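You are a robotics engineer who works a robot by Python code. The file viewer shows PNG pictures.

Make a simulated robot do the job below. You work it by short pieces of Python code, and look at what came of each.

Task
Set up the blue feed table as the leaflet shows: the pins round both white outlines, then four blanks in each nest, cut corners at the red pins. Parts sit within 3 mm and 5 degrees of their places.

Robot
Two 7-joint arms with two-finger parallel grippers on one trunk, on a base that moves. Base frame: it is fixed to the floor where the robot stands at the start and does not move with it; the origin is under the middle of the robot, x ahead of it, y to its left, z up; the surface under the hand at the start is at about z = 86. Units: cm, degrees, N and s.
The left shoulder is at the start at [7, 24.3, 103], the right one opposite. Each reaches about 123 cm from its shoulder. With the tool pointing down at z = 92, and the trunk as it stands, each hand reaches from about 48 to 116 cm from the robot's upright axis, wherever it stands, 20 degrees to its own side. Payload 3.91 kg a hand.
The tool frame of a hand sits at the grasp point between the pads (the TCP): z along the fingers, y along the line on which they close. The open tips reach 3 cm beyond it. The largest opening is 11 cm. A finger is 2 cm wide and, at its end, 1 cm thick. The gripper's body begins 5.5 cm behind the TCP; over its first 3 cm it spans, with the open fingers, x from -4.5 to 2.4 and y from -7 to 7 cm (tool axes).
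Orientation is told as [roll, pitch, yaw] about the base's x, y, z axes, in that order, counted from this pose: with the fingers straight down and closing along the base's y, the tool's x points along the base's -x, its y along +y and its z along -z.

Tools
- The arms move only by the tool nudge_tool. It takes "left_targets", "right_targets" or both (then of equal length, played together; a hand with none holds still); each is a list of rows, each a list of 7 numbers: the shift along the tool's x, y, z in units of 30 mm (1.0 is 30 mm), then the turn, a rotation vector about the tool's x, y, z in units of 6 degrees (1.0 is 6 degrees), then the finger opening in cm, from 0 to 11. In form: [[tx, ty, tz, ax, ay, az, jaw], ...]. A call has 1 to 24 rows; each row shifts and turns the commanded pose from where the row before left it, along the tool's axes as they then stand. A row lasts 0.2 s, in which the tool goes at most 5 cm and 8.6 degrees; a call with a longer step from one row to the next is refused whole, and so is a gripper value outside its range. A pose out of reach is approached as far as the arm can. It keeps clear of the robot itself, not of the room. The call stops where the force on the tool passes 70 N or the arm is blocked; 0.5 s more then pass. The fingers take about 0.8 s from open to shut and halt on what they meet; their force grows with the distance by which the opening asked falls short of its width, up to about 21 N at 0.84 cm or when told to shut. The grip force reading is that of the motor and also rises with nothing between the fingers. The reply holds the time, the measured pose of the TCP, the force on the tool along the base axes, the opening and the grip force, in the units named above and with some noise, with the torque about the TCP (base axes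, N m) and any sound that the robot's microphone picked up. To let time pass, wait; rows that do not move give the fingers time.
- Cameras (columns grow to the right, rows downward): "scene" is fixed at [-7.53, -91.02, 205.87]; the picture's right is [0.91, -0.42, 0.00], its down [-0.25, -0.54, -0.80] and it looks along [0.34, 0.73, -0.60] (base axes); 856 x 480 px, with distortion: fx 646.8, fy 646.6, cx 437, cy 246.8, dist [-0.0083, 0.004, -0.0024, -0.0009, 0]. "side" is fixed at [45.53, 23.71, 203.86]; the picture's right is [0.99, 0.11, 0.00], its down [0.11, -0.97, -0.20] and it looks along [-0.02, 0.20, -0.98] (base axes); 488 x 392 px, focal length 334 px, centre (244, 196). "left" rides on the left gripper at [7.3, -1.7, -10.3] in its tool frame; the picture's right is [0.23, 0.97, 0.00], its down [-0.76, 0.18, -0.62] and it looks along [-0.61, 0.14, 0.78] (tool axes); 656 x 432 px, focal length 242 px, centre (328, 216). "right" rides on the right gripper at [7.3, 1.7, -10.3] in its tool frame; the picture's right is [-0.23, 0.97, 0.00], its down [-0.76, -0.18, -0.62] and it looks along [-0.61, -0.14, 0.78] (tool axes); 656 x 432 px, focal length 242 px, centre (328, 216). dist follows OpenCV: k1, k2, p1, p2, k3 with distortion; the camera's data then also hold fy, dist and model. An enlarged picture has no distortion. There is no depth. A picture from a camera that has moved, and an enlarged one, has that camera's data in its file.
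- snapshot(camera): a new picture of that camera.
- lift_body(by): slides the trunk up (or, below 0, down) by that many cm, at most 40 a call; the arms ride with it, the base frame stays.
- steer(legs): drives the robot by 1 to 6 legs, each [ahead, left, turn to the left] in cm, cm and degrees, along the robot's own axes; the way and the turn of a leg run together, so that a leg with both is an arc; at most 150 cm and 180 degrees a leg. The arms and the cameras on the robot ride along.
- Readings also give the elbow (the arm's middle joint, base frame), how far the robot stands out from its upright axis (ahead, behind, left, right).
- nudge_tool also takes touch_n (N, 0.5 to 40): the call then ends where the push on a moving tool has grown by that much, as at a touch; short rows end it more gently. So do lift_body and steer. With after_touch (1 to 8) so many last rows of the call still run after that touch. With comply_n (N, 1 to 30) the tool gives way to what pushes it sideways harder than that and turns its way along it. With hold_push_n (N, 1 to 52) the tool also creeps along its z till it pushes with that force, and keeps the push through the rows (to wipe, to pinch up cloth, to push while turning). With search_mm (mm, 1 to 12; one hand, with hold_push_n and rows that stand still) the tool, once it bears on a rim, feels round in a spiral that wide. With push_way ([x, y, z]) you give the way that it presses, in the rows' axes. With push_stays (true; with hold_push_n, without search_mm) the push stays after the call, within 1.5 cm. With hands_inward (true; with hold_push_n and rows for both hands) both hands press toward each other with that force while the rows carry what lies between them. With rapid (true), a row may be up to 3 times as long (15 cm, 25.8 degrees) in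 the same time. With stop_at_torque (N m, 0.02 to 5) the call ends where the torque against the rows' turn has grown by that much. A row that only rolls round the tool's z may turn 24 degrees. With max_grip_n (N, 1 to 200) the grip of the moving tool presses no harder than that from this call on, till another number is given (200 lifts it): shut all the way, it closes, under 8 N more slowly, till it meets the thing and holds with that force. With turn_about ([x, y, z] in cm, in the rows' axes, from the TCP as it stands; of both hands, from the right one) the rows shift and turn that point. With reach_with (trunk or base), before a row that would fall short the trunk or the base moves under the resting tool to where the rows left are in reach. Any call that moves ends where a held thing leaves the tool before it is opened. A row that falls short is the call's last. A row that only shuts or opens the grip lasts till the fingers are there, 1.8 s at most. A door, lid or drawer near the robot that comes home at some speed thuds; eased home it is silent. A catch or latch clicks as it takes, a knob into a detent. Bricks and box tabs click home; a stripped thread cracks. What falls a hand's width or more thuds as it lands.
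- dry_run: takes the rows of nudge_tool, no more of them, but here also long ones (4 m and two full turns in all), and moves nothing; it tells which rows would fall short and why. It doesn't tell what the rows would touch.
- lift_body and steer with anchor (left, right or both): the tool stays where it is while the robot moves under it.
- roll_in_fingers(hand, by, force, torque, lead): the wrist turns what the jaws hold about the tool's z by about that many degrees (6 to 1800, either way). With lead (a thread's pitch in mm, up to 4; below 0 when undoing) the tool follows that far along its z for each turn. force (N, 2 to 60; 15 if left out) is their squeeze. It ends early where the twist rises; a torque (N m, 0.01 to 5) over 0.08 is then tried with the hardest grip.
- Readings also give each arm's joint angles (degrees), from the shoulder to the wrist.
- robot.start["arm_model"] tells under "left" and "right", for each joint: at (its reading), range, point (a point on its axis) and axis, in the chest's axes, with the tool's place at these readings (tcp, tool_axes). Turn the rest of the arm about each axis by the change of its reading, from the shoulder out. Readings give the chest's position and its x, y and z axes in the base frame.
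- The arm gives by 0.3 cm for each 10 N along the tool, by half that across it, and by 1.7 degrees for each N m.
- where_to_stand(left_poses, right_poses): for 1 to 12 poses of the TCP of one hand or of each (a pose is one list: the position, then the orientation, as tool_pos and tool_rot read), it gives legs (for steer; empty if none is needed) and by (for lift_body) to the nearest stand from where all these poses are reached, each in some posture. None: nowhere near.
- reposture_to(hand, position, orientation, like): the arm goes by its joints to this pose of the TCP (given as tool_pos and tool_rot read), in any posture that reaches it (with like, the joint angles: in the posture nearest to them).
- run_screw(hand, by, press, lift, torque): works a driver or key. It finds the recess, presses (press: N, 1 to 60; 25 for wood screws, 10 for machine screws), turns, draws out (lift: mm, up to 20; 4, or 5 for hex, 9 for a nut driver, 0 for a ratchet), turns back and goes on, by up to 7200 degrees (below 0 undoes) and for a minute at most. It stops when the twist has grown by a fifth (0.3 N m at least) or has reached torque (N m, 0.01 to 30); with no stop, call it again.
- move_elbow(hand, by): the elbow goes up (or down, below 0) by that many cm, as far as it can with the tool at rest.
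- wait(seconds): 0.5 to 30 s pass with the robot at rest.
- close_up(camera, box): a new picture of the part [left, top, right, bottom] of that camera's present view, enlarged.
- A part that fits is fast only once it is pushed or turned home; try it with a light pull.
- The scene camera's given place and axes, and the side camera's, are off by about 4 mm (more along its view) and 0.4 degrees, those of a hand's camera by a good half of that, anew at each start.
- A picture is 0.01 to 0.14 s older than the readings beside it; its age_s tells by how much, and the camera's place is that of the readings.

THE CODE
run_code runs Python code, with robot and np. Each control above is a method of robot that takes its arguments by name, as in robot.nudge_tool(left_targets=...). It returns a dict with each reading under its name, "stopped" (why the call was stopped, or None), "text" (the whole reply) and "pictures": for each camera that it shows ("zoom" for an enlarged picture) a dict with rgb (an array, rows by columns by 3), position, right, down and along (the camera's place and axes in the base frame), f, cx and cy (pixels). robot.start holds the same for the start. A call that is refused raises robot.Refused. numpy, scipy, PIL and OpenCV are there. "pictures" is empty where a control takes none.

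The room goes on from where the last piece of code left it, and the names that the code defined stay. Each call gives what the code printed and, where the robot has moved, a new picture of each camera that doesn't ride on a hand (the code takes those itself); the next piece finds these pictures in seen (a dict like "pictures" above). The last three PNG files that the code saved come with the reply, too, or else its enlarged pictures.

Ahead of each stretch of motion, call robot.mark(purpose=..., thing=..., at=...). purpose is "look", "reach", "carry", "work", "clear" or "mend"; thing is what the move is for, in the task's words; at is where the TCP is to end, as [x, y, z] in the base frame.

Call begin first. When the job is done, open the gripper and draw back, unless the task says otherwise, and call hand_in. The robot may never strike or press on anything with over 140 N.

Request:
begin()

```text
The code runs in /workdir/runs/start0.
clock: 0.0
left_tool_pos: [53.36, 73.47, 119.44]
left_tool_rot: [0.0, 0.1, 0.1]
left_wrist_force: [1.2, 0.3, -0.1]
left_moment: [-0.03, -0.01, -0.04]
left_grip_width: 11.0
left_finger_force: 0.0
left_joint angles: [16.0, 109.4, 5.2, 95.3, 111.5, -108.7, 7.0]
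left_elbow: [5.58, 75.22, 121.65]
right_tool_pos: [54.15, 4.26, 121.52]
right_tool_rot: [-0.1, 0.0, 0.0]
right_wrist_force: [0.3, -0.6, -0.4]
right_moment: [0.0, 0.01, -0.01]
right_grip_width: 10.99
right_finger_force: 0.0
right_joint angles: [105.2, 21.2, -61.8, 109.7, -63.3, 115.1, -81.8]
right_elbow: [56.3, -40.85, 118.33]
trunk travel left (down, up): [-47.5, 46.5]
robot x, y, heading: [-0.04, -0.02, 0.0]
stands out: [65.5, 27.0, 84.1, 49.0]
chest position: [0.65, 0.45, 103.04]
chest axes: [[1.0, 0.0, -0.007], [0.0, 1.0, -0.0043], [0.007, 0.0043, 1.0]]
at 0 s; pictures: scene, side
```

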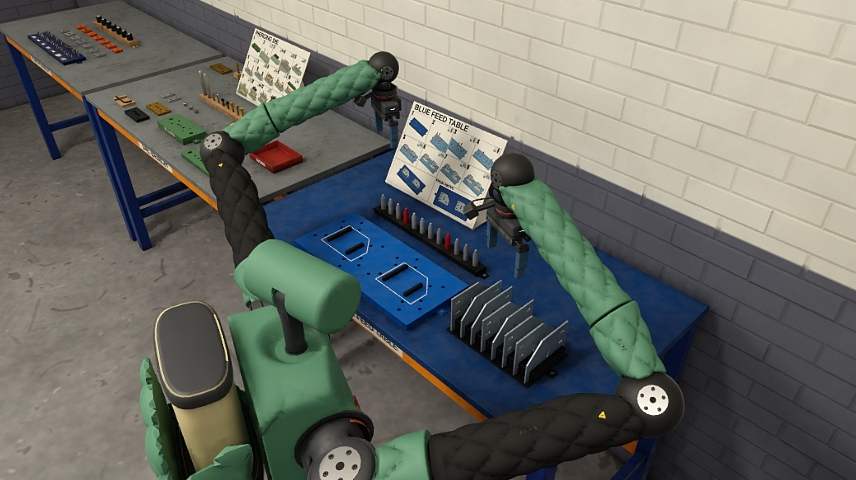

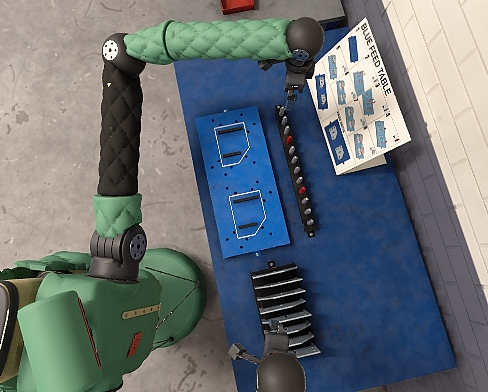

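```python
from PIL import Image
import cv2
print(robot.start.keys())
print(robot.start['arm_model'])
def save(p,name,scale=1):
    im=Image.fromarray(np.asarray(p['rgb']).astype(np.uint8))
    if scale!=1: im=im.resize((int(im.width*scale),int(im.height*scale)),Image.LANCZOS)
    im.save(name)
r=robot.close_up(camera='scene',box=[375,95,515,235]); leaf=r['pictures']['zoom']; print({k:v for k,v in leaf.items() if k!='rgb'}, leaf['rgb'].shape); save(leaf,'a.png')
r=robot.close_up(camera='side',box=[295,10,420,185]); leaf2=r['pictures']['zoom']; save(leaf2,'b.png')
r=robot.close_up(camera='side',box=[180,95,330,270]); tab=r['pictures']['zoom']; save(tab,'c.png')
print(r['text'])
```

```text
dict_keys(['stopped', 'text', 'clock', 'left_tool_pos', 'left_tool_rot', 'left_wrist_force', 'left_moment', 'left_grip_width', 'left_finger_force', 'left_joint angles', 'left_elbow', 'right_tool_pos', 'right_tool_rot', 'right_wrist_force', 'right_moment', 'right_grip_width', 'right_finger_force', 'right_joint angles', 'right_elbow', 'trunk travel left (down, up)', 'robot x, y, heading', 'stands out', 'chest position', 'chest axes', 'pictures', 'arm_model'])
{'left': {'at': [16.04, 109.37, 5.19, 95.29, 111.49, -108.72, 7.02], 'range': [[-66.0, 170.0], [-23.0, 147.0], [-147.0, 147.0], [2.0, 144.0], [-164.0, 164.0], [-115.0, 115.0], [-172.0, 172.0]], 'point': [[6.27, 15.14, 0.18], [6.27, 23.81, 0.22], [4.75, 39.09, 5.45], [4.65, 74.63, 18.99], [19.57, 76.21, 25.62], [51.33, 72.2, 36.9], [51.4, 72.24, 31.4]], 'axis': [[0.0, -1.0, -0.0043], [0.9591, -0.0012, 0.2831], [0.0939, -0.942, -0.3222], [0.3527, 0.3341, -0.874], [-0.9357, 0.1183, -0.3324], [-0.1221, -0.9925, -0.0095], [-0.0132, -0.008, 0.9999]], 'slides': [False, False, False, False, False, False, False], 'tcp': [51.58, 72.35, 17.9],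 'tool_axes': [[-0.9999, 0.0001, -0.0132], [0.0, 1.0, 0.008], [0.0132, 0.008, -0.9999]]}, 'right': {'at': [105.21, 21.21, -61.78, 109.72, -63.31, 115.07, -81.83], 'range': [[-66.0, 170.0], [-23.0, 147.0], [-147.0, 147.0], [2.0, 144.0], [-164.0, 164.0], [-115.0, 115.0], [-172.0, 172.0]], 'point': [[6.28, -16.03, 0.05], [6.28, -24.69, 0.01], [20.84, -30.58, 4.06], [55.5, -41.27, 15.51], [56.73, -27.24, 23.92], [52.19, 3.09, 38.47], [52.26, 3.13, 32.97]], 'axis': [[0.0, -1.0, -0.0043], [0.2691, 0.0041, -0.9631], [0.8979, -0.3628, 0.2493], [-0.4018, -0.4443, 0.8007], [-0.1338, 0.8935, 0.4287], [-0.9899, -0.1414, -0.0142], [0.0133, 0.0074, -0.9999]], 'slides': [False, False, False, False, False, False, False], 'tcp': [52.44, 3.23, 19.47], 'tool_axes': [[-0.9999, 0.0008, -0.0132], [0.0007, 1.0, 0.0075], [0.0133, 0.0074, -0.9999]]}}
{'position': array([ -7.53, -91.02, 205.87]), 'right': array([ 0.9085, -0.418 ,  0.    ]), 'down': array([-0.2496, -0.5425, -0.8021]), 'along': array([ 0.3353,  0.7287, -0.5972]), 'f': 2214.9, 'cx': 400.4, 'cy': 519.3, 'age_s': 0.042} (479, 856, 3)
2.24 times; it has an f, cx and cy of its own
at 0 s; pictures: a.png, b.png, c.png
```

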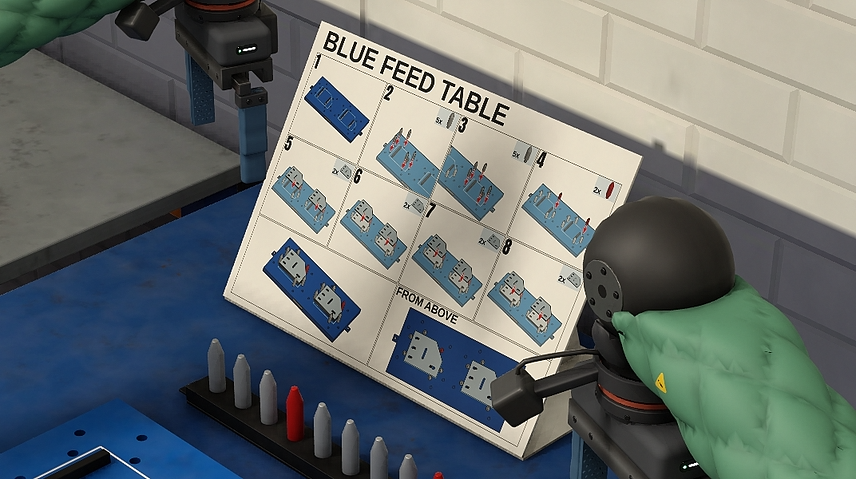

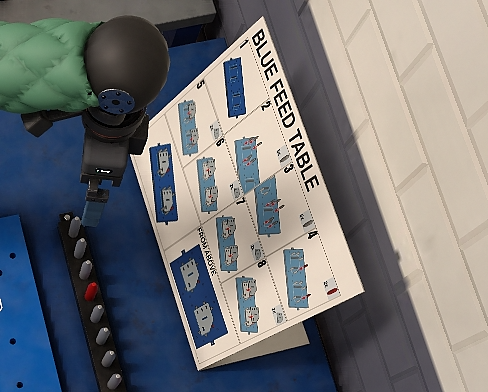

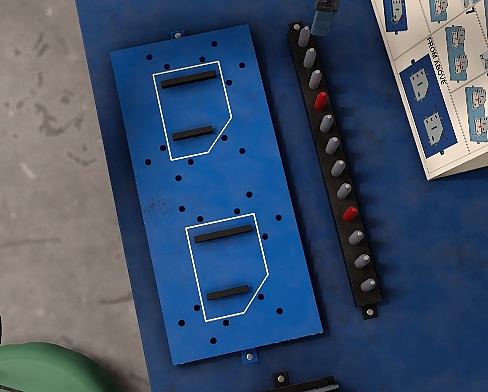

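```python
def cu(cam,box,name=None,scale=1):
    r=robot.close_up(camera=cam,box=box); p=r['pictures']['zoom']
    if name: save(p,name,scale)
    return p
p=cu('scene',[400,120,500,176],'a.png',1.5)
p=cu('scene',[390,150,490,206],'b.png',1.5)
p=cu('scene',[390,170,490,226],'c.png',1.5)
```

```text
at 0 s; pictures: a.png, b.png, c.png
```

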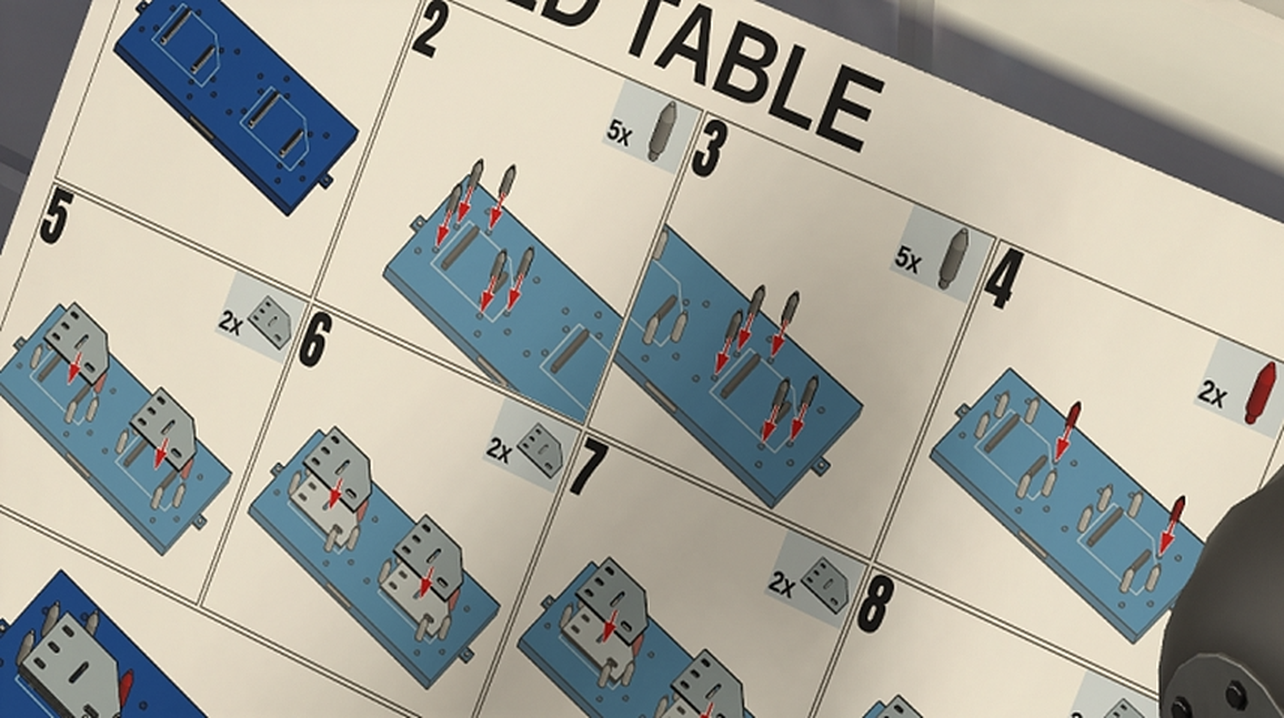

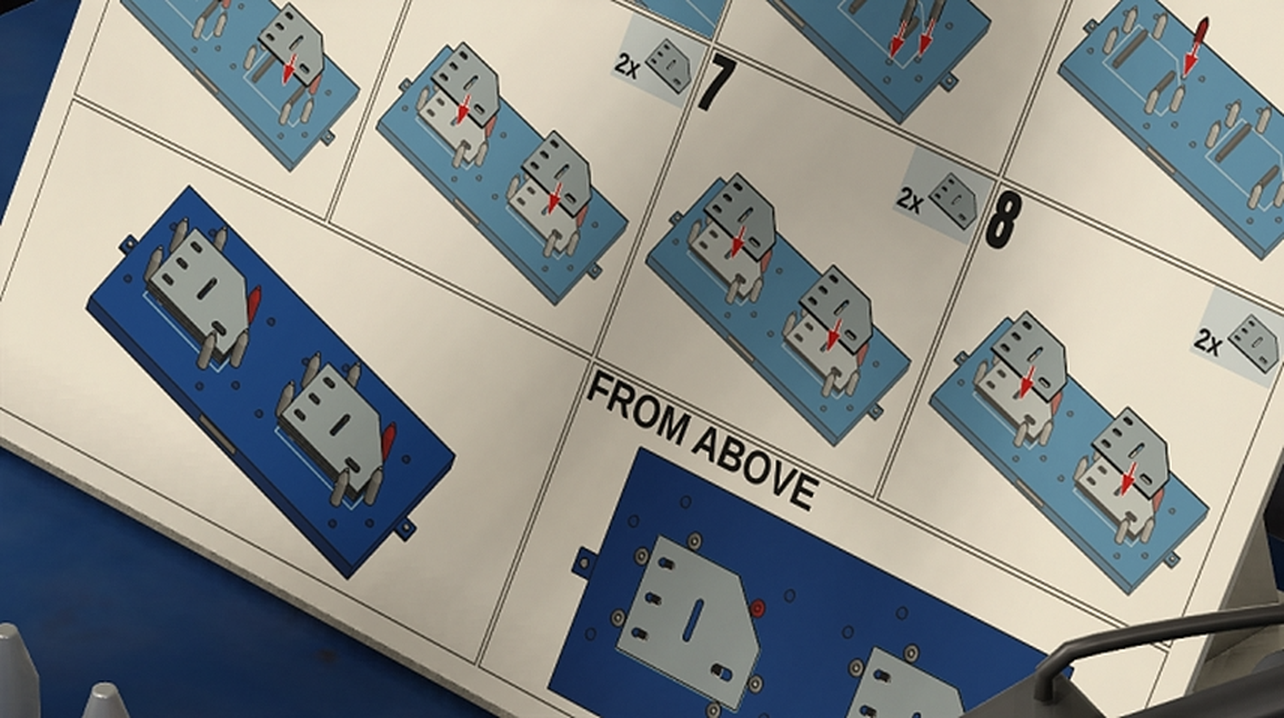

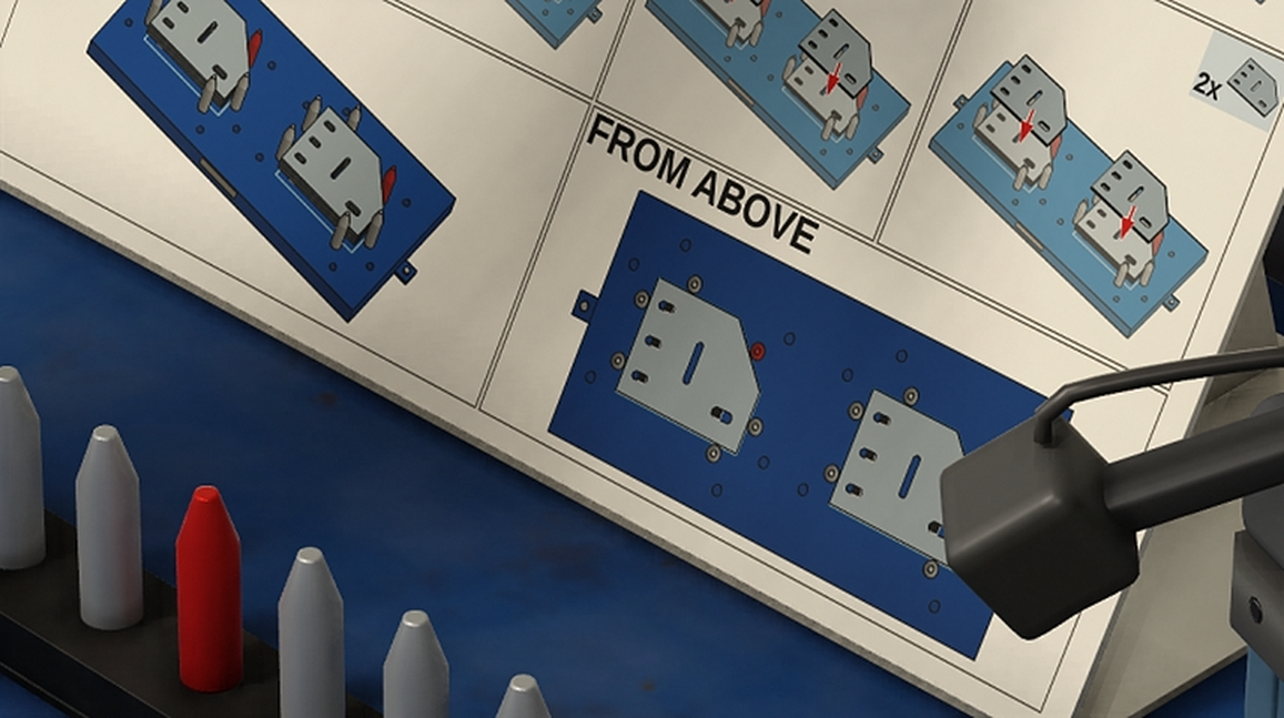

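```python
p=cu('scene',[430,270,590,390],'a.png',1.5)
p=cu('side',[235,250,335,370],'b.png',2)
r=robot.snapshot(camera='right'); pr=r['pictures']['right']; save(pr,'c.png',2)
print({k:v for k,v in pr.items() if k!='rgb'})
```

```text
{'position': array([ 46.93,   6.08, 131.8 ]), 'right': array([ 0.2285,  0.9736, -0.0012]), 'down': array([ 0.7622, -0.1781,  0.6224]), 'along': array([ 0.6057, -0.1431, -0.7827]), 'f': 242.2, 'cx': 328.0, 'cy': 216.0, 'age_s': 0.018}
at 0 s; pictures: a.png, b.png, c.png
```

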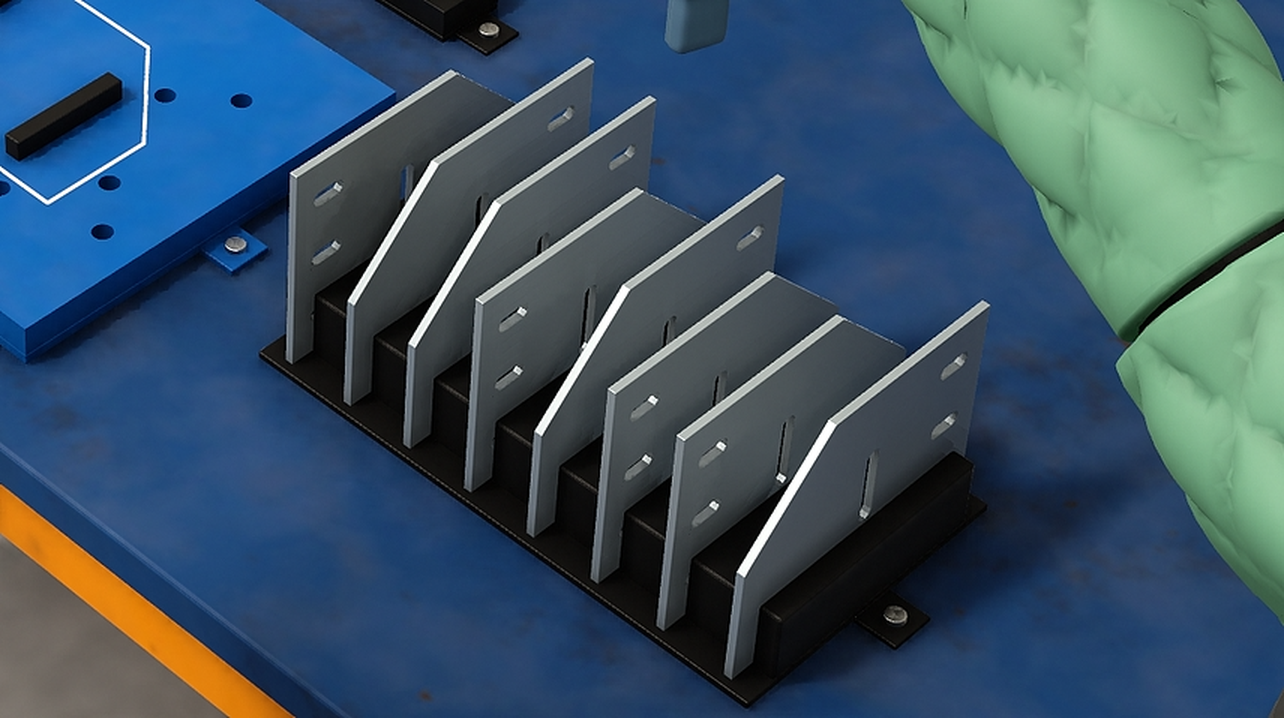

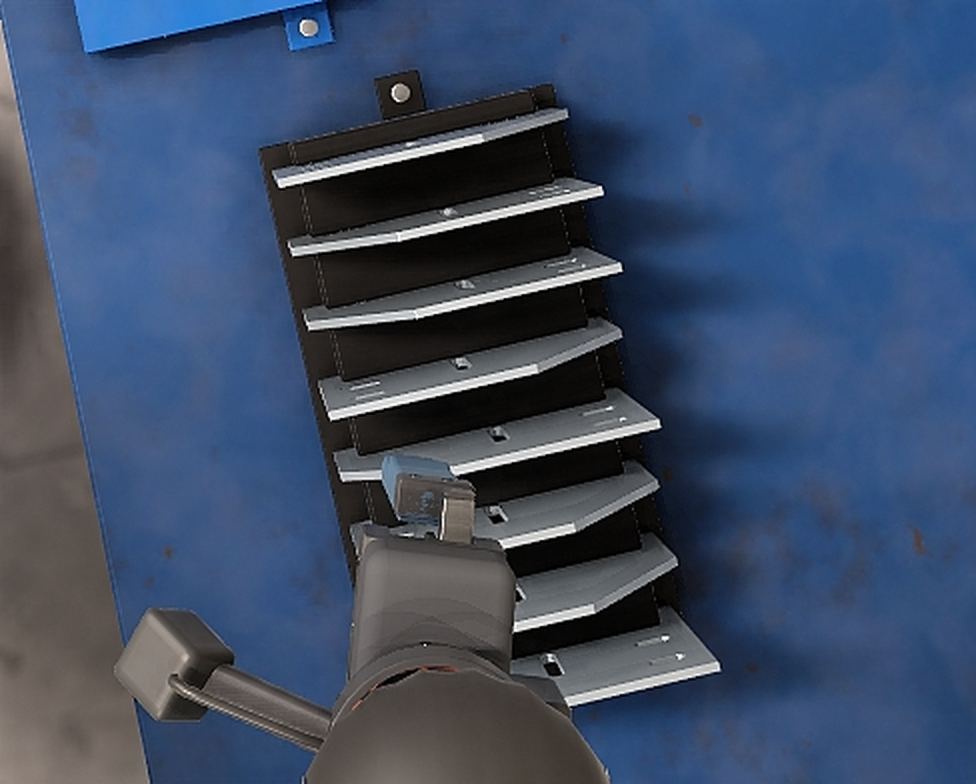

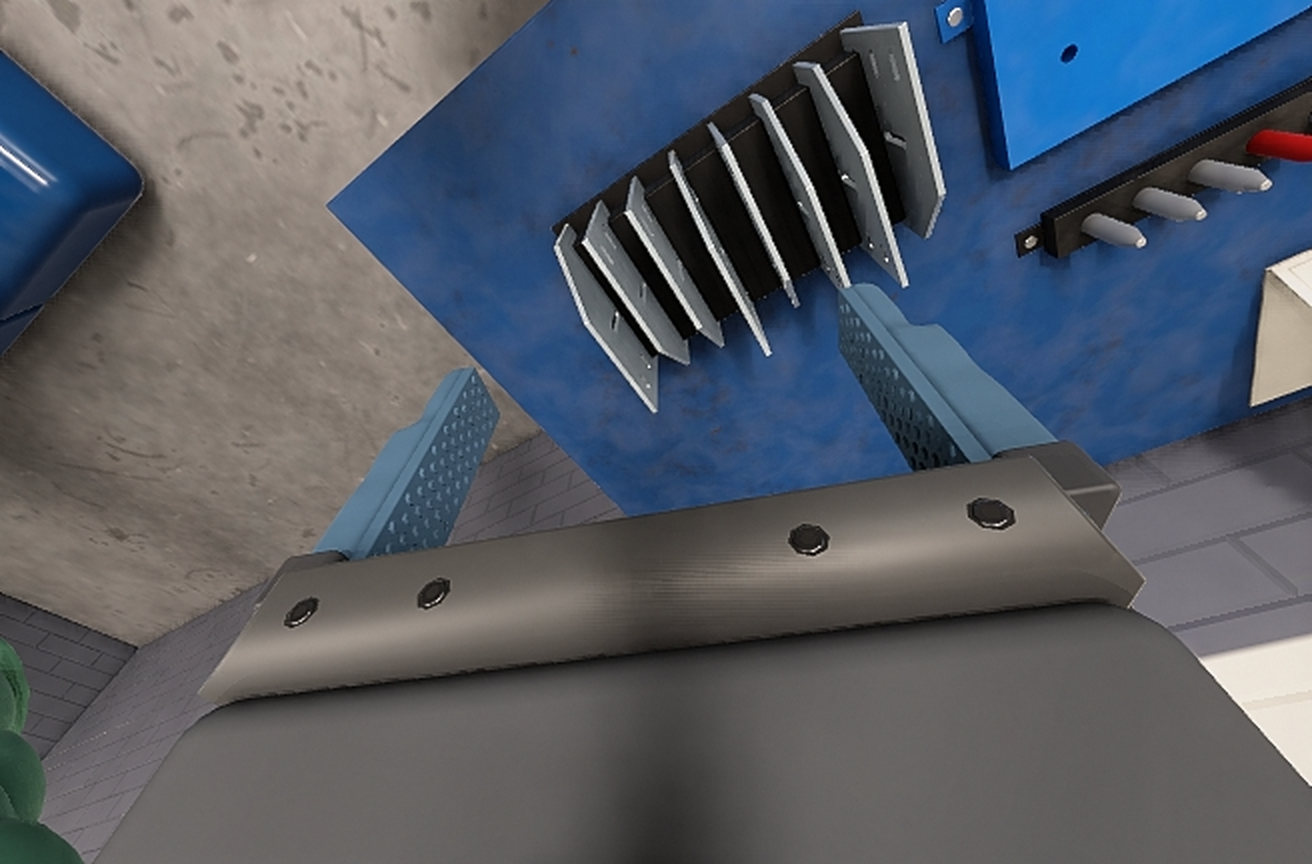

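```python
r=robot.snapshot(camera='left'); pl=r['pictures']['left']; save(pl,'c.png',2)
print({k:v for k,v in pl.items() if k!='rgb'})
p=cu('scene',[285,190,505,335],'a.png',1.6)
p=cu('side',[190,100,325,265],'b.png',2.5)
```

```text
{'position': array([ 45.77,  71.78, 129.77]), 'right': array([-0.2279,  0.9737, -0.001 ]), 'down': array([0.7622, 0.179 , 0.6221]), 'along': array([ 0.6059,  0.141 , -0.783 ]), 'f': 242.2, 'cx': 328.0, 'cy': 216.0, 'age_s': 0.041}
at 0 s; pictures: c.png, a.png, b.png
```

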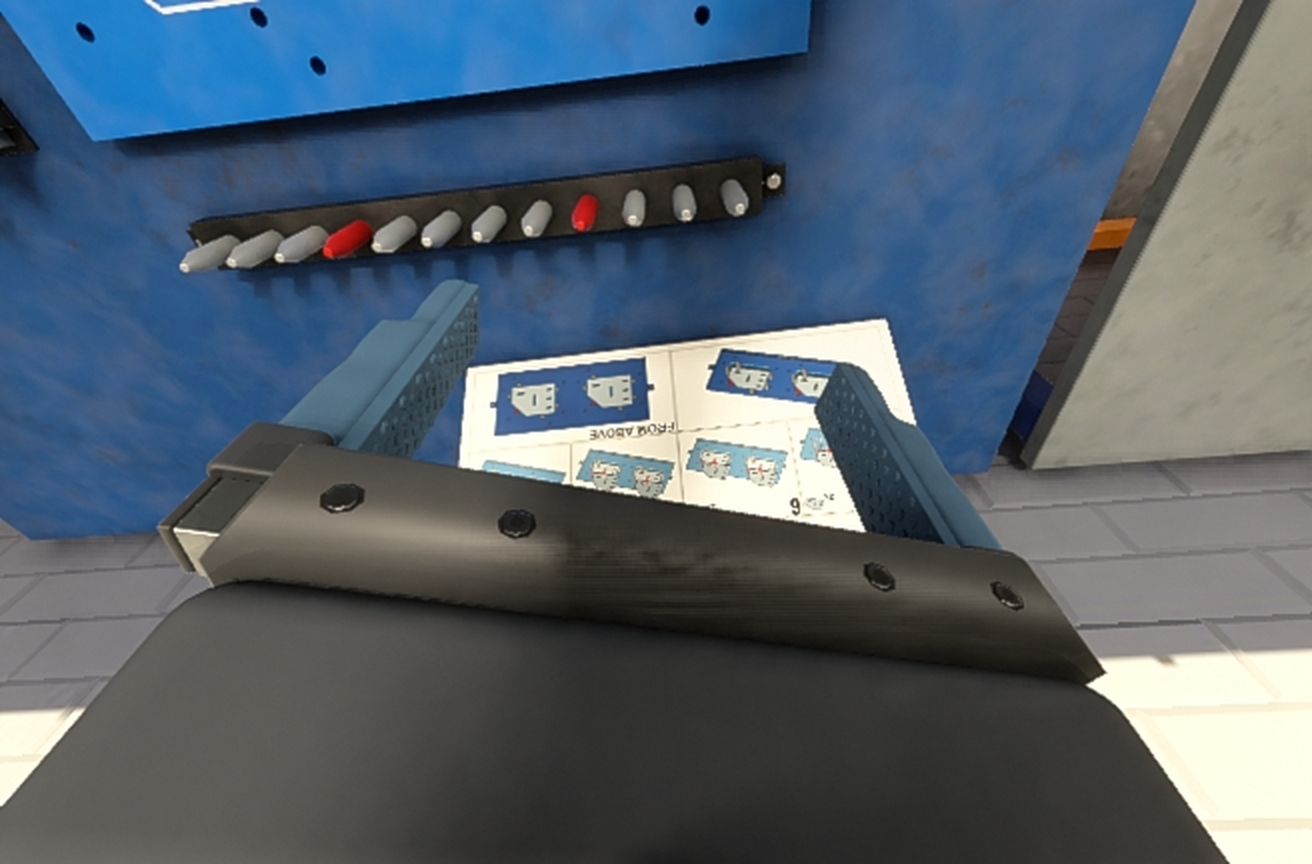

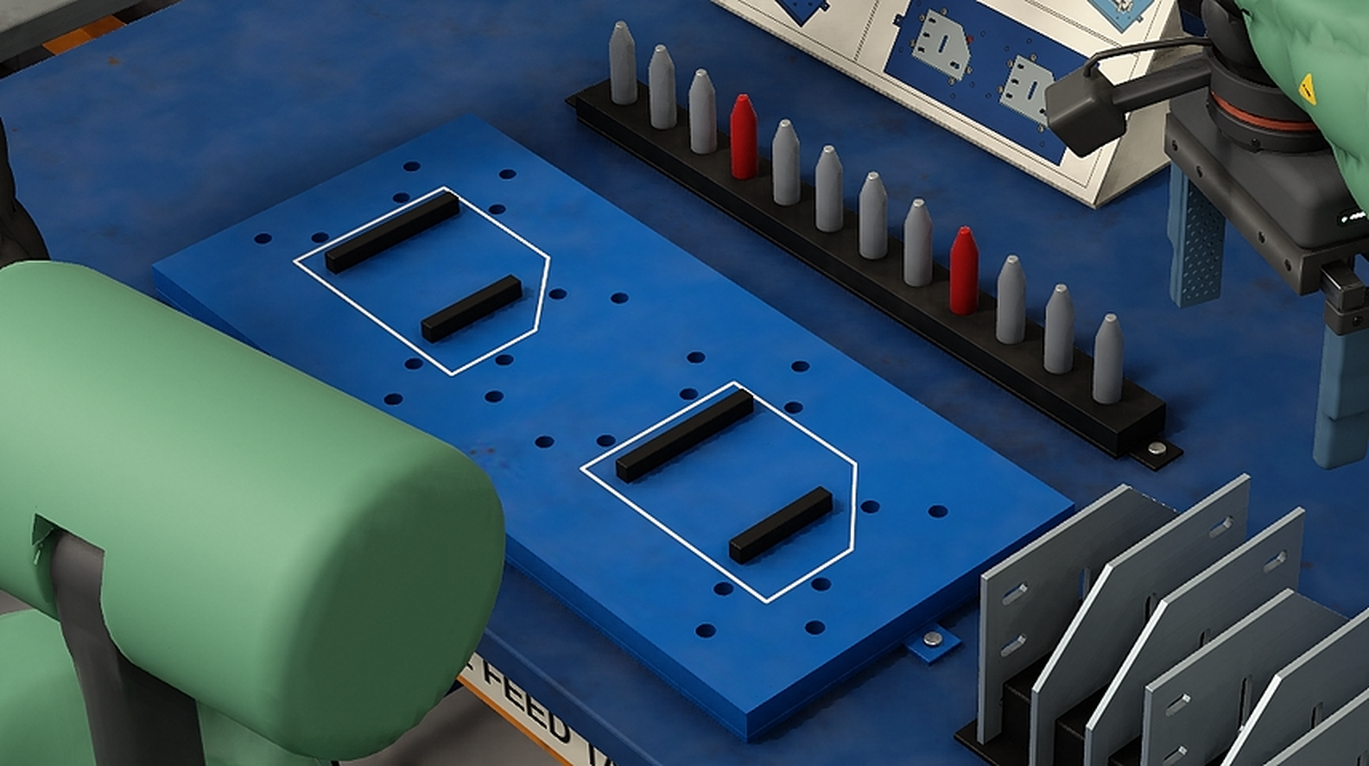

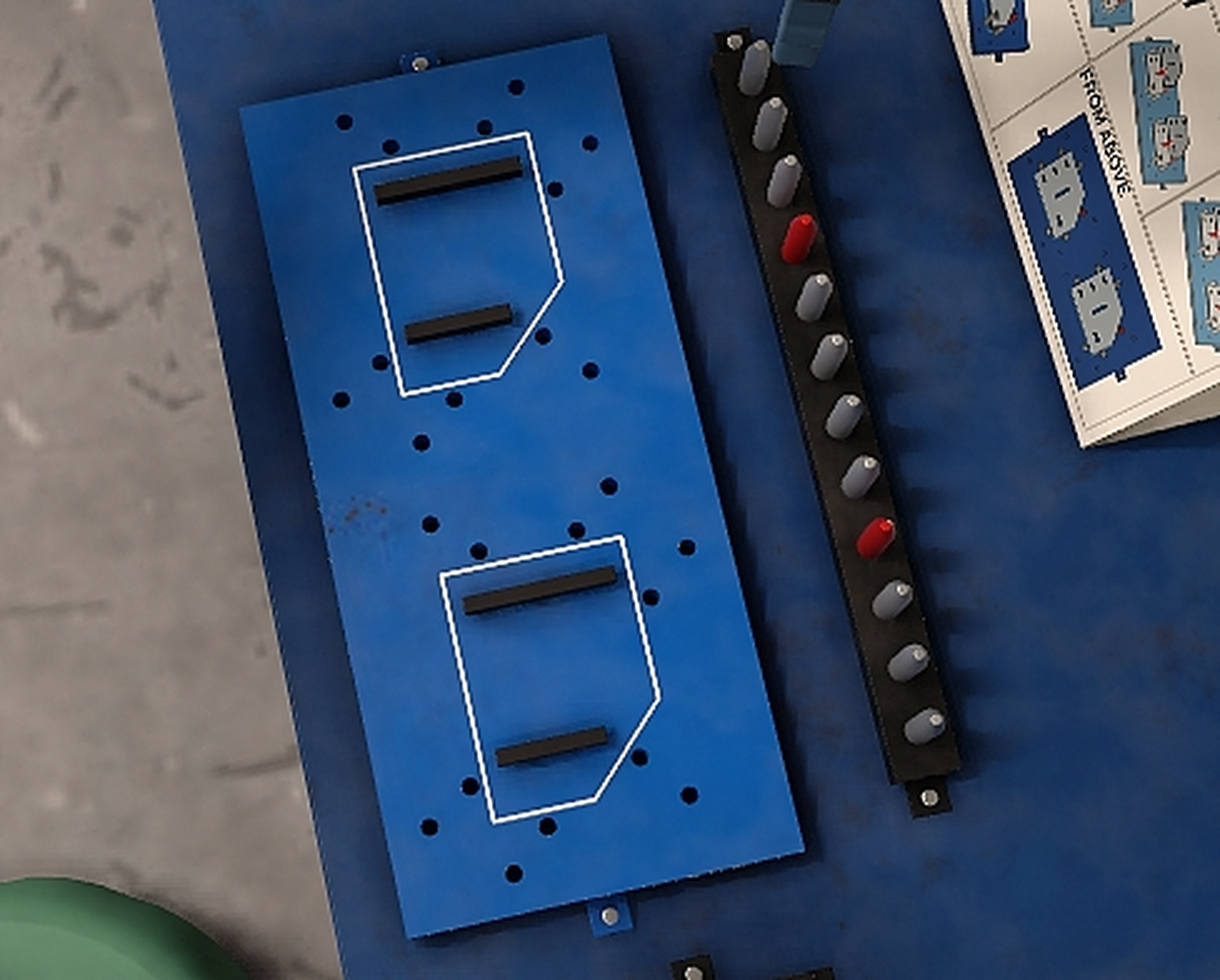

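```python
import pickle
from scipy.spatial.transform import Rotation as Rot
from scipy.optimize import least_squares
from scipy import ndimage as ndi
def ray(p,u,v):
    d=np.array(p['along'])+np.array(p['right'])*(u-p['cx'])/p['f']+np.array(p['down'])*(v-p['cy'])/p['f']
    return np.array(p['position'],float), d/np.linalg.norm(d)
def proj(p,X):
    X=np.asarray(X,float)-np.array(p['position'])
    z=X@np.array(p['along'])
    return np.stack([p['cx']+p['f']*(X@np.array(p['right']))/z, p['cy']+p['f']*(X@np.array(p['down']))/z],-1)
def onz(p,u,v,z):
    o,d=ray(p,u,v); return o+d*(z-o[2])/d[2]
def tri(rays):
    A=np.zeros((3,3));b=np.zeros(3)
    for o,d in rays:
        M=np.eye(3)-np.outer(d,d);A+=M;b+=M@o
    X=np.linalg.solve(A,b)
    return X,[np.linalg.norm(np.cross(X-o,d)) for o,d in rays]
S1=cu('side',[200,105,281,170]); S2=cu('side',[205,140,286,205]); S3=cu('side',[210,178,291,243]); S4=cu('side',[215,198,296,263])
C1=cu('scene',[290,200,433,280]); C2=cu('scene',[345,250,488,330])
for p in (S1,S2,S3,S4,C1,C2): print({k:v for k,v in p.items() if k in('f','cx','cy')},p['rgb'].shape)
save(S1,'a.png',2); save(C1,'b.png',1.5); save(C2,'c.png',1.5)
```

```text
{'f': 2009.2, 'cx': 265.1, 'cy': 548.4} (392, 488, 3)
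{'f': 2009.2, 'cx': 235.0, 'cy': 337.6} (392, 488, 3)
{'f': 2009.2, 'cx': 204.8, 'cy': 108.6} (392, 488, 3)
{'f': 2009.2, 'cx': 174.7, 'cy': -11.9} (392, 488, 3)
{'f': 3869.2, 'cx': 879.4, 'cy': 279.9} (479, 856, 3)
{'f': 3868.4, 'cx': 550.4, 'cy': -19.3} (479, 856, 3)
at 0 s; pictures: a.png, b.png, c.png
```

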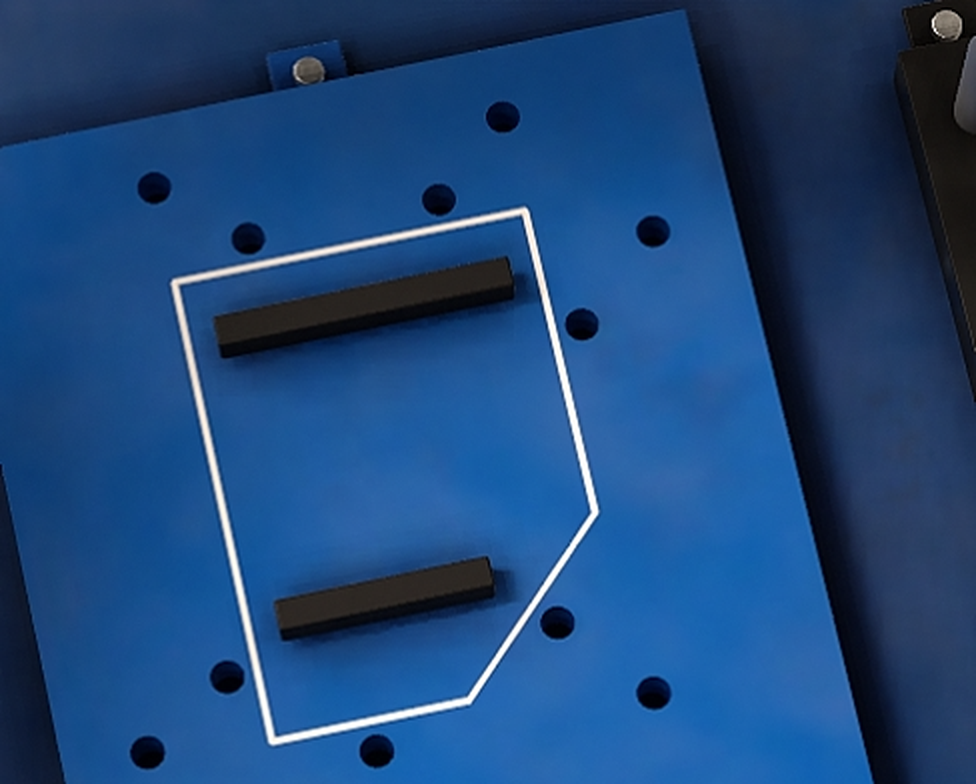

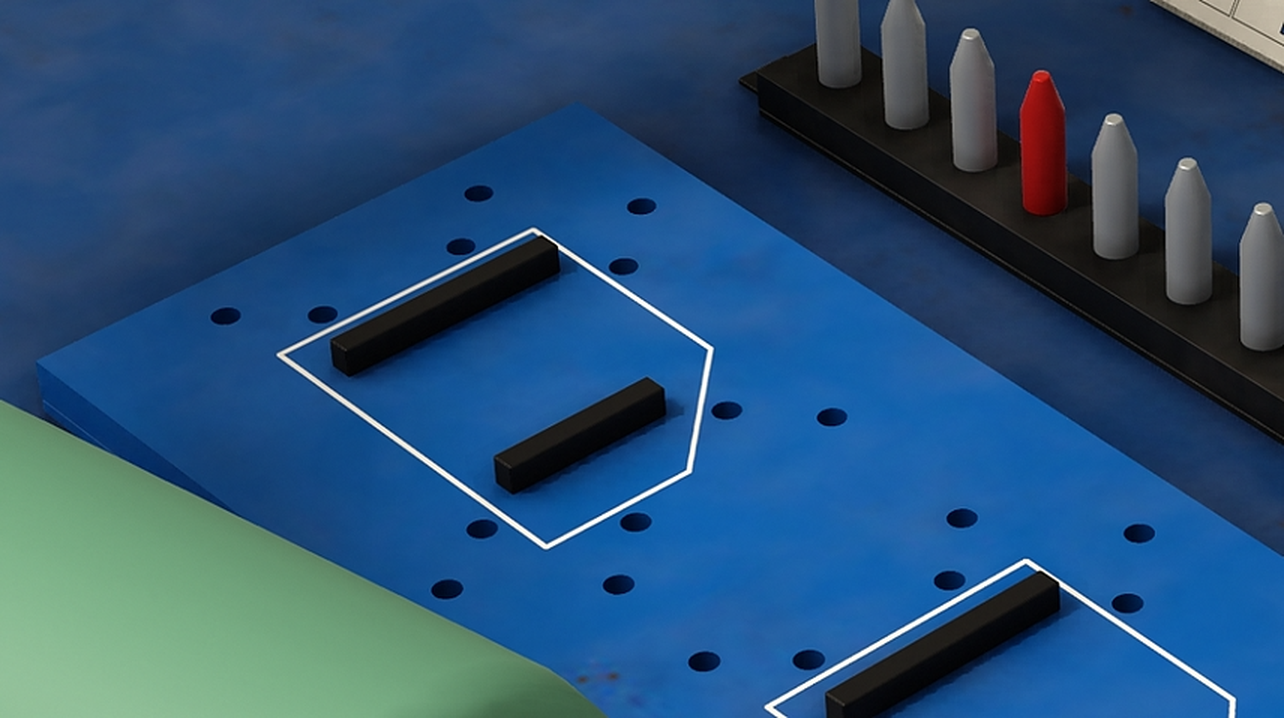

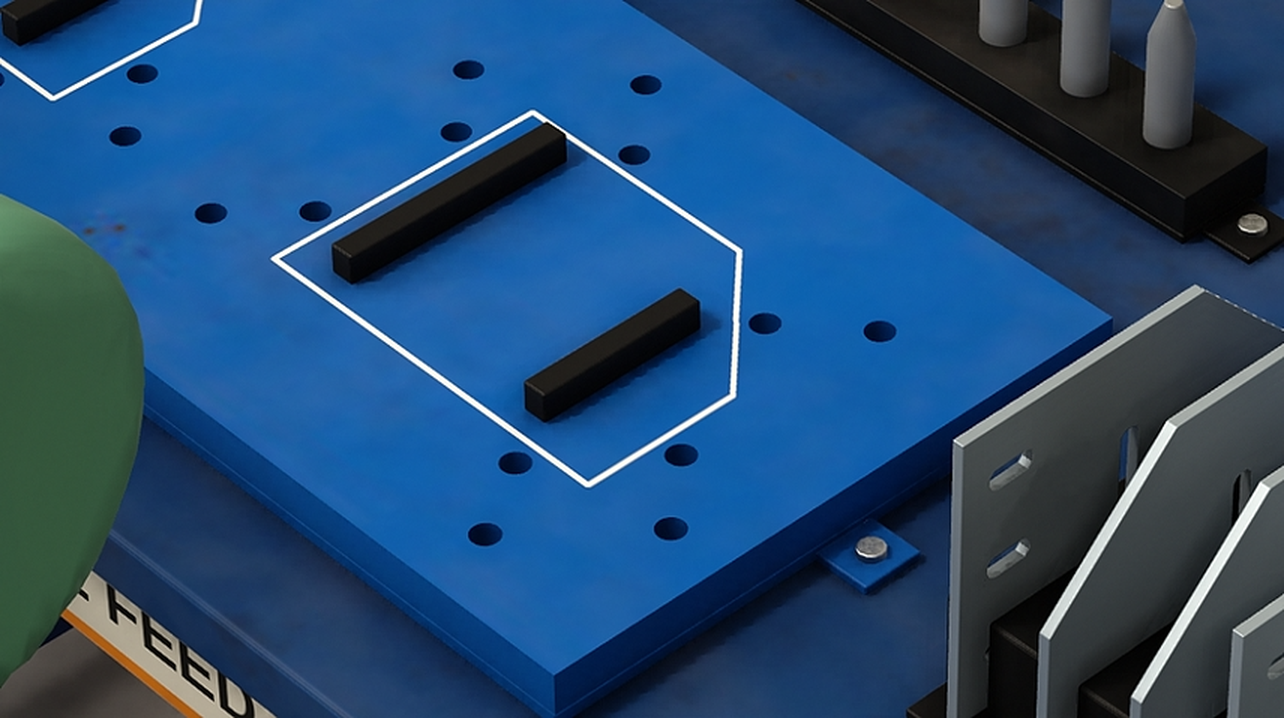

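```python
def hole_px(p,u,v,R=18,thr=0.68):
    im=np.asarray(p['rgb']).astype(float)[...,2]
    H,W=im.shape
    u0,v0=int(round(u)),int(round(v))
    if u0-R<0 or v0-R<0 or u0+R>=W or v0+R>=H: return None
    w=im[v0-R:v0+R+1,u0-R:u0+R+1]
    k=4
    w=cv2.resize(w,None,fx=k,fy=k,interpolation=cv2.INTER_CUBIC)
    edge=np.concatenate([w[0],w[-1],w[:,0],w[:,-1]])
    bg=np.median(edge)
    m=w<thr*bg
    lab,n=ndi.label(m)
    if n==0: return None
    c=w.shape[0]/2
    best=None
    for i in range(1,n+1):
        mm=ndi.binary_fill_holes(lab==i)
        if mm.sum()<30: continue
        yy,xx=np.nonzero(mm)
        d=np.hypot(xx.mean()-c,yy.mean()-c)
        if best is None or d<best[0]: best=(d,xx,yy)
    if best is None: return None
    d,xx,yy=best
    ev=np.linalg.eigvalsh(np.cov(np.vstack([xx,yy])))
    return (u0-R+(xx.mean()+.5)/k, v0-R+(yy.mean()+.5)/k, 4*np.sqrt(ev[1])/k, 4*np.sqrt(ev[0])/k)
# approximate hole pixels in the previous side overview
ov=p
side_ov={'La':(391,147),'Lb':(485,127),'Lc':(555,189),'Lr':(543,336),'Ld':(455,399),'Le':(380,362),
 'La2':(344,122),'Lb2':(516,87),'Lc2':(590,143),'Lr2':(590,370),'Ld2':(421,442),'Le2':(341,400),
 'Ra':(479,551),'Rb':(576,530),'Rc':(651,597),'Rr':(639,757),'Rd':(547,826),'Re':(470,786),
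 'Ra2':(430,524),'Rb2':(609,486),'Rc2':(687,547),'Rr2':(689,795),'Rd2':(514,873),'Re2':(430,826)}
ov=cu('side',[190,100,325,265])
c_ov={'La':(C1,322,314),'Lb':(C1,460,246),'Lc':(C1,623,266),'Lr':(C1,727,410),'Ld':(C1,636,522),'Le':(C1,482,528),
'La2':(C1,225,316),'Lb2':(C1,478,193),'Lc2':(C1,641,206),'Lr2':(C1,832,416),'Ld2':(C1,618,584),'Le2':(C1,447,589),
'Ra':(C2,315,211),'Rb':(C2,456,131),'Rc':(C2,634,154),'Rr':(C2,765,323),'Rd':(C2,681,455),'Re':(C2,515,462),
'Ra2':(C2,211,213),'Rb2':(C2,468,69),'Rc2':(C2,646,85),'Rr2':(C2,880,331),'Rd2':(C2,671,528),'Re2':(C2,485,534)}
obs={}  # name -> list of (camname, pic, u, v)
for n,(u,v) in side_ov.items():
    X=onz(ov,u/2.5,v/2.5,88)
    best=None
    for S in (S1,S2,S3,S4):
        q=proj(S,X); h=hole_px(S,*q,R=14)
        if h is not None:
            d=np.hypot(h[0]-244,h[1]-196)
            if best is None or d<best[0]: best=(d,S,h)
    _,S,h=best
    C,u,v=c_ov[n]; h2=hole_px(C,u/1.5,v/1.5,R=16)
    obs[n]=[('side',S,h[0],h[1]),('scene',C,h2[0],h2[1])]
    X,e=tri([ray(S,h[0],h[1]),ray(C,h2[0],h2[1])])
    print(n,X.round(2),np.round(e,2),'dia',round(h[2]*(X-S['position'])@S['along']/S['f'],2),round(h2[2]*(X-C['position'])@C['along']/C['f'],2))
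```

```text
La [30.52 73.74 86.98] [0.7 0.7] dia 1.04 1.05
Lb [36.25 75.68 87.01] [0.73 0.73] dia 1.05 1.03
Lc [41.11 72.03 87.08] [0.73 0.73] dia 1.05 1.05
Lr [41.44 62.33 87.18] [0.7 0.7] dia 1.05 1.05
Ld [36.49 57.69 87.18] [0.68 0.68] dia 1.05 1.05
Le [31.71 59.52 87.13] [0.67 0.67] dia 1.06 1.04
La2 [27.41 75.1  86.95] [0.7 0.7] dia 1.03 1.05
Lb2 [37.9  78.66 86.98] [0.74 0.74] dia 1.05 1.04
Lc2 [42.96 75.34 87.07] [0.75 0.75] dia 1.04 1.05
Lr2 [44.57 60.43 87.23] [0.71 0.71] dia 1.04 1.03
Ld2 [34.84 54.72 87.2 ] [0.67 0.67] dia 1.05 1.04
Le2 [29.63 56.89 87.14] [0.66 0.66] dia 1.06 1.05
Ra [39.12 48.35 87.29] [0.66 0.66] dia 1.05 1.03
Rb [44.82 50.28 87.32] [0.68 0.68] dia 1.05 1.03
Rc [49.66 46.68 87.38] [0.68 0.68] dia 1.05 1.04
Rr [50.   37.05 87.45] [0.64 0.64] dia 1.06 1.03
Rd [45.06 32.42 87.44] [0.62 0.62] dia 1.06 1.03
Re [40.3  34.23 87.39] [0.62 0.62] dia 1.06 1.04
Ra2 [36.01 49.7  87.25] [0.66 0.66] dia 1.06 1.04
Rb2 [46.47 53.25 87.31] [0.69 0.69] dia 1.05 1.04
Rc2 [51.51 49.98 87.37] [0.69 0.69] dia 1.05 1.03
Rr2 [53.12 35.16 87.49] [0.64 0.64] dia 1.06 1.03
Rd2 [43.42 29.47 87.45] [0.61 0.61] dia 1.06 1.03
Re2 [38.23 31.61 87.39] [0.61 0.61] dia 1.06 1.03
at 0 s; pictures: 020_zoom.png
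```

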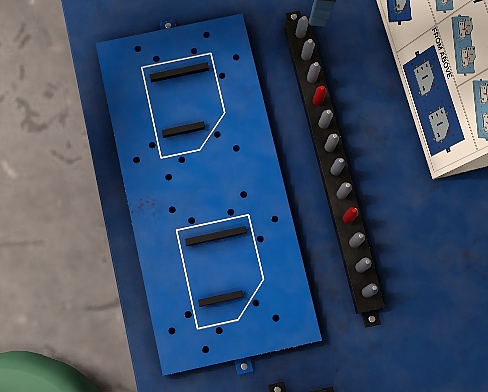

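```python
CP1=cu('scene',[360,180,503,260]); CP2=cu('scene',[385,210,528,290])
SP1=cu('side',[250,95,331,160]); SP2=cu('side',[255,140,336,205]); SP3=cu('side',[260,182,341,247])
save(CP1,'a.png',1.5); save(CP2,'b.png',1.5)
im=np.concatenate([SP1['rgb'],SP2['rgb'],SP3['rgb']],1); Image.fromarray(im).save('c.png')
```

```text
at 0 s; pictures: a.png, b.png, c.png
```

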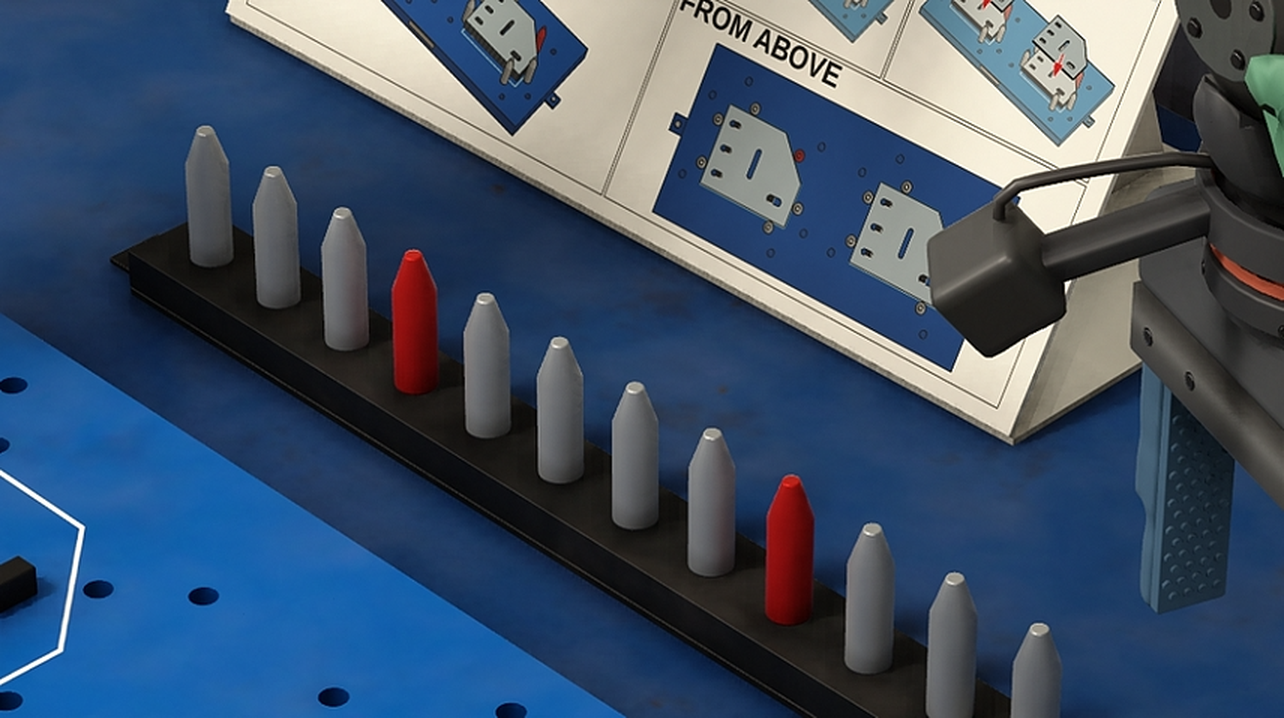

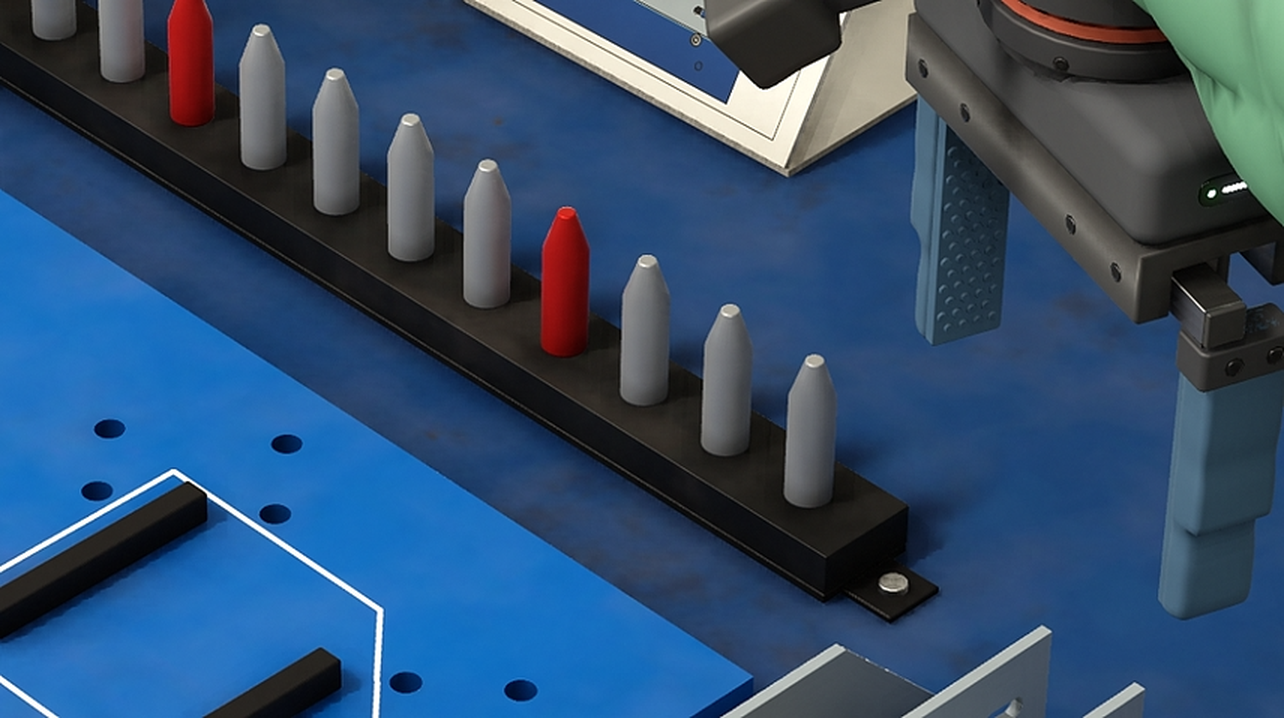

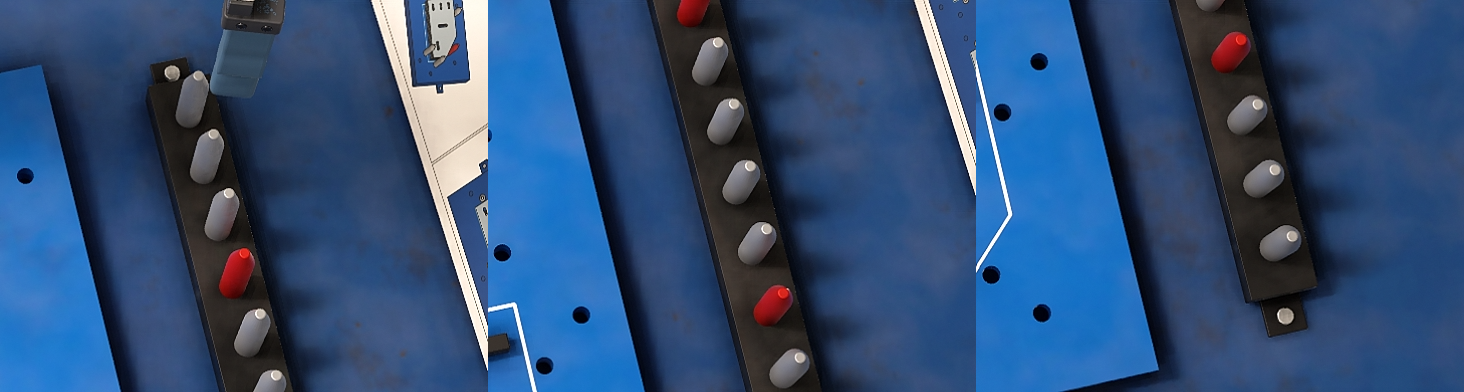

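```python
L1=cu('left',[10,0,230,145]); L2=cu('left',[200,0,420,145])
R1=cu('right',[440,0,656,142]); R2=cu('right',[260,0,500,215])
save(L1,'a.png',2); save(L2,'b.png',2); save(R1,'c.png',2)
for p in (L1,L2,R1,R2): print({k:v for k,v in p.items() if k!='rgb'})
```

```text
{'position': array([ 45.77,  71.78, 129.77]), 'right': array([-0.2279,  0.9737, -0.001 ]), 'down': array([0.7622, 0.179 , 0.6221]), 'along': array([ 0.6059,  0.141 , -0.783 ]), 'f': 721.5, 'cx': 947.7, 'cy': 643.5, 'age_s': 0.041}
{'position': array([ 45.77,  71.78, 129.77]), 'right': array([-0.2279,  0.9737, -0.001 ]), 'down': array([0.7622, 0.179 , 0.6221]), 'along': array([ 0.6059,  0.141 , -0.783 ]), 'f': 721.5, 'cx': 381.6, 'cy': 643.5, 'age_s': 0.041}
{'position': array([ 46.93,   6.08, 131.8 ]), 'right': array([ 0.2285,  0.9736, -0.0012]), 'down': array([ 0.7622, -0.1781,  0.6224]), 'along': array([ 0.6057, -0.1431, -0.7827]), 'f': 735.5, 'cx': -340.1, 'cy': 656.0, 'age_s': 0.018}
{'position': array([ 46.93,   6.08, 131.8 ]), 'right': array([ 0.2285,  0.9736, -0.0012]), 'down': array([ 0.7622, -0.1781,  0.6224]), 'along': array([ 0.6057, -0.1431, -0.7827]), 'f': 486.6, 'cx': 223.5, 'cy': 434.0, 'age_s': 0.018}
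at 0 s; pictures: a.png, b.png, c.png
```

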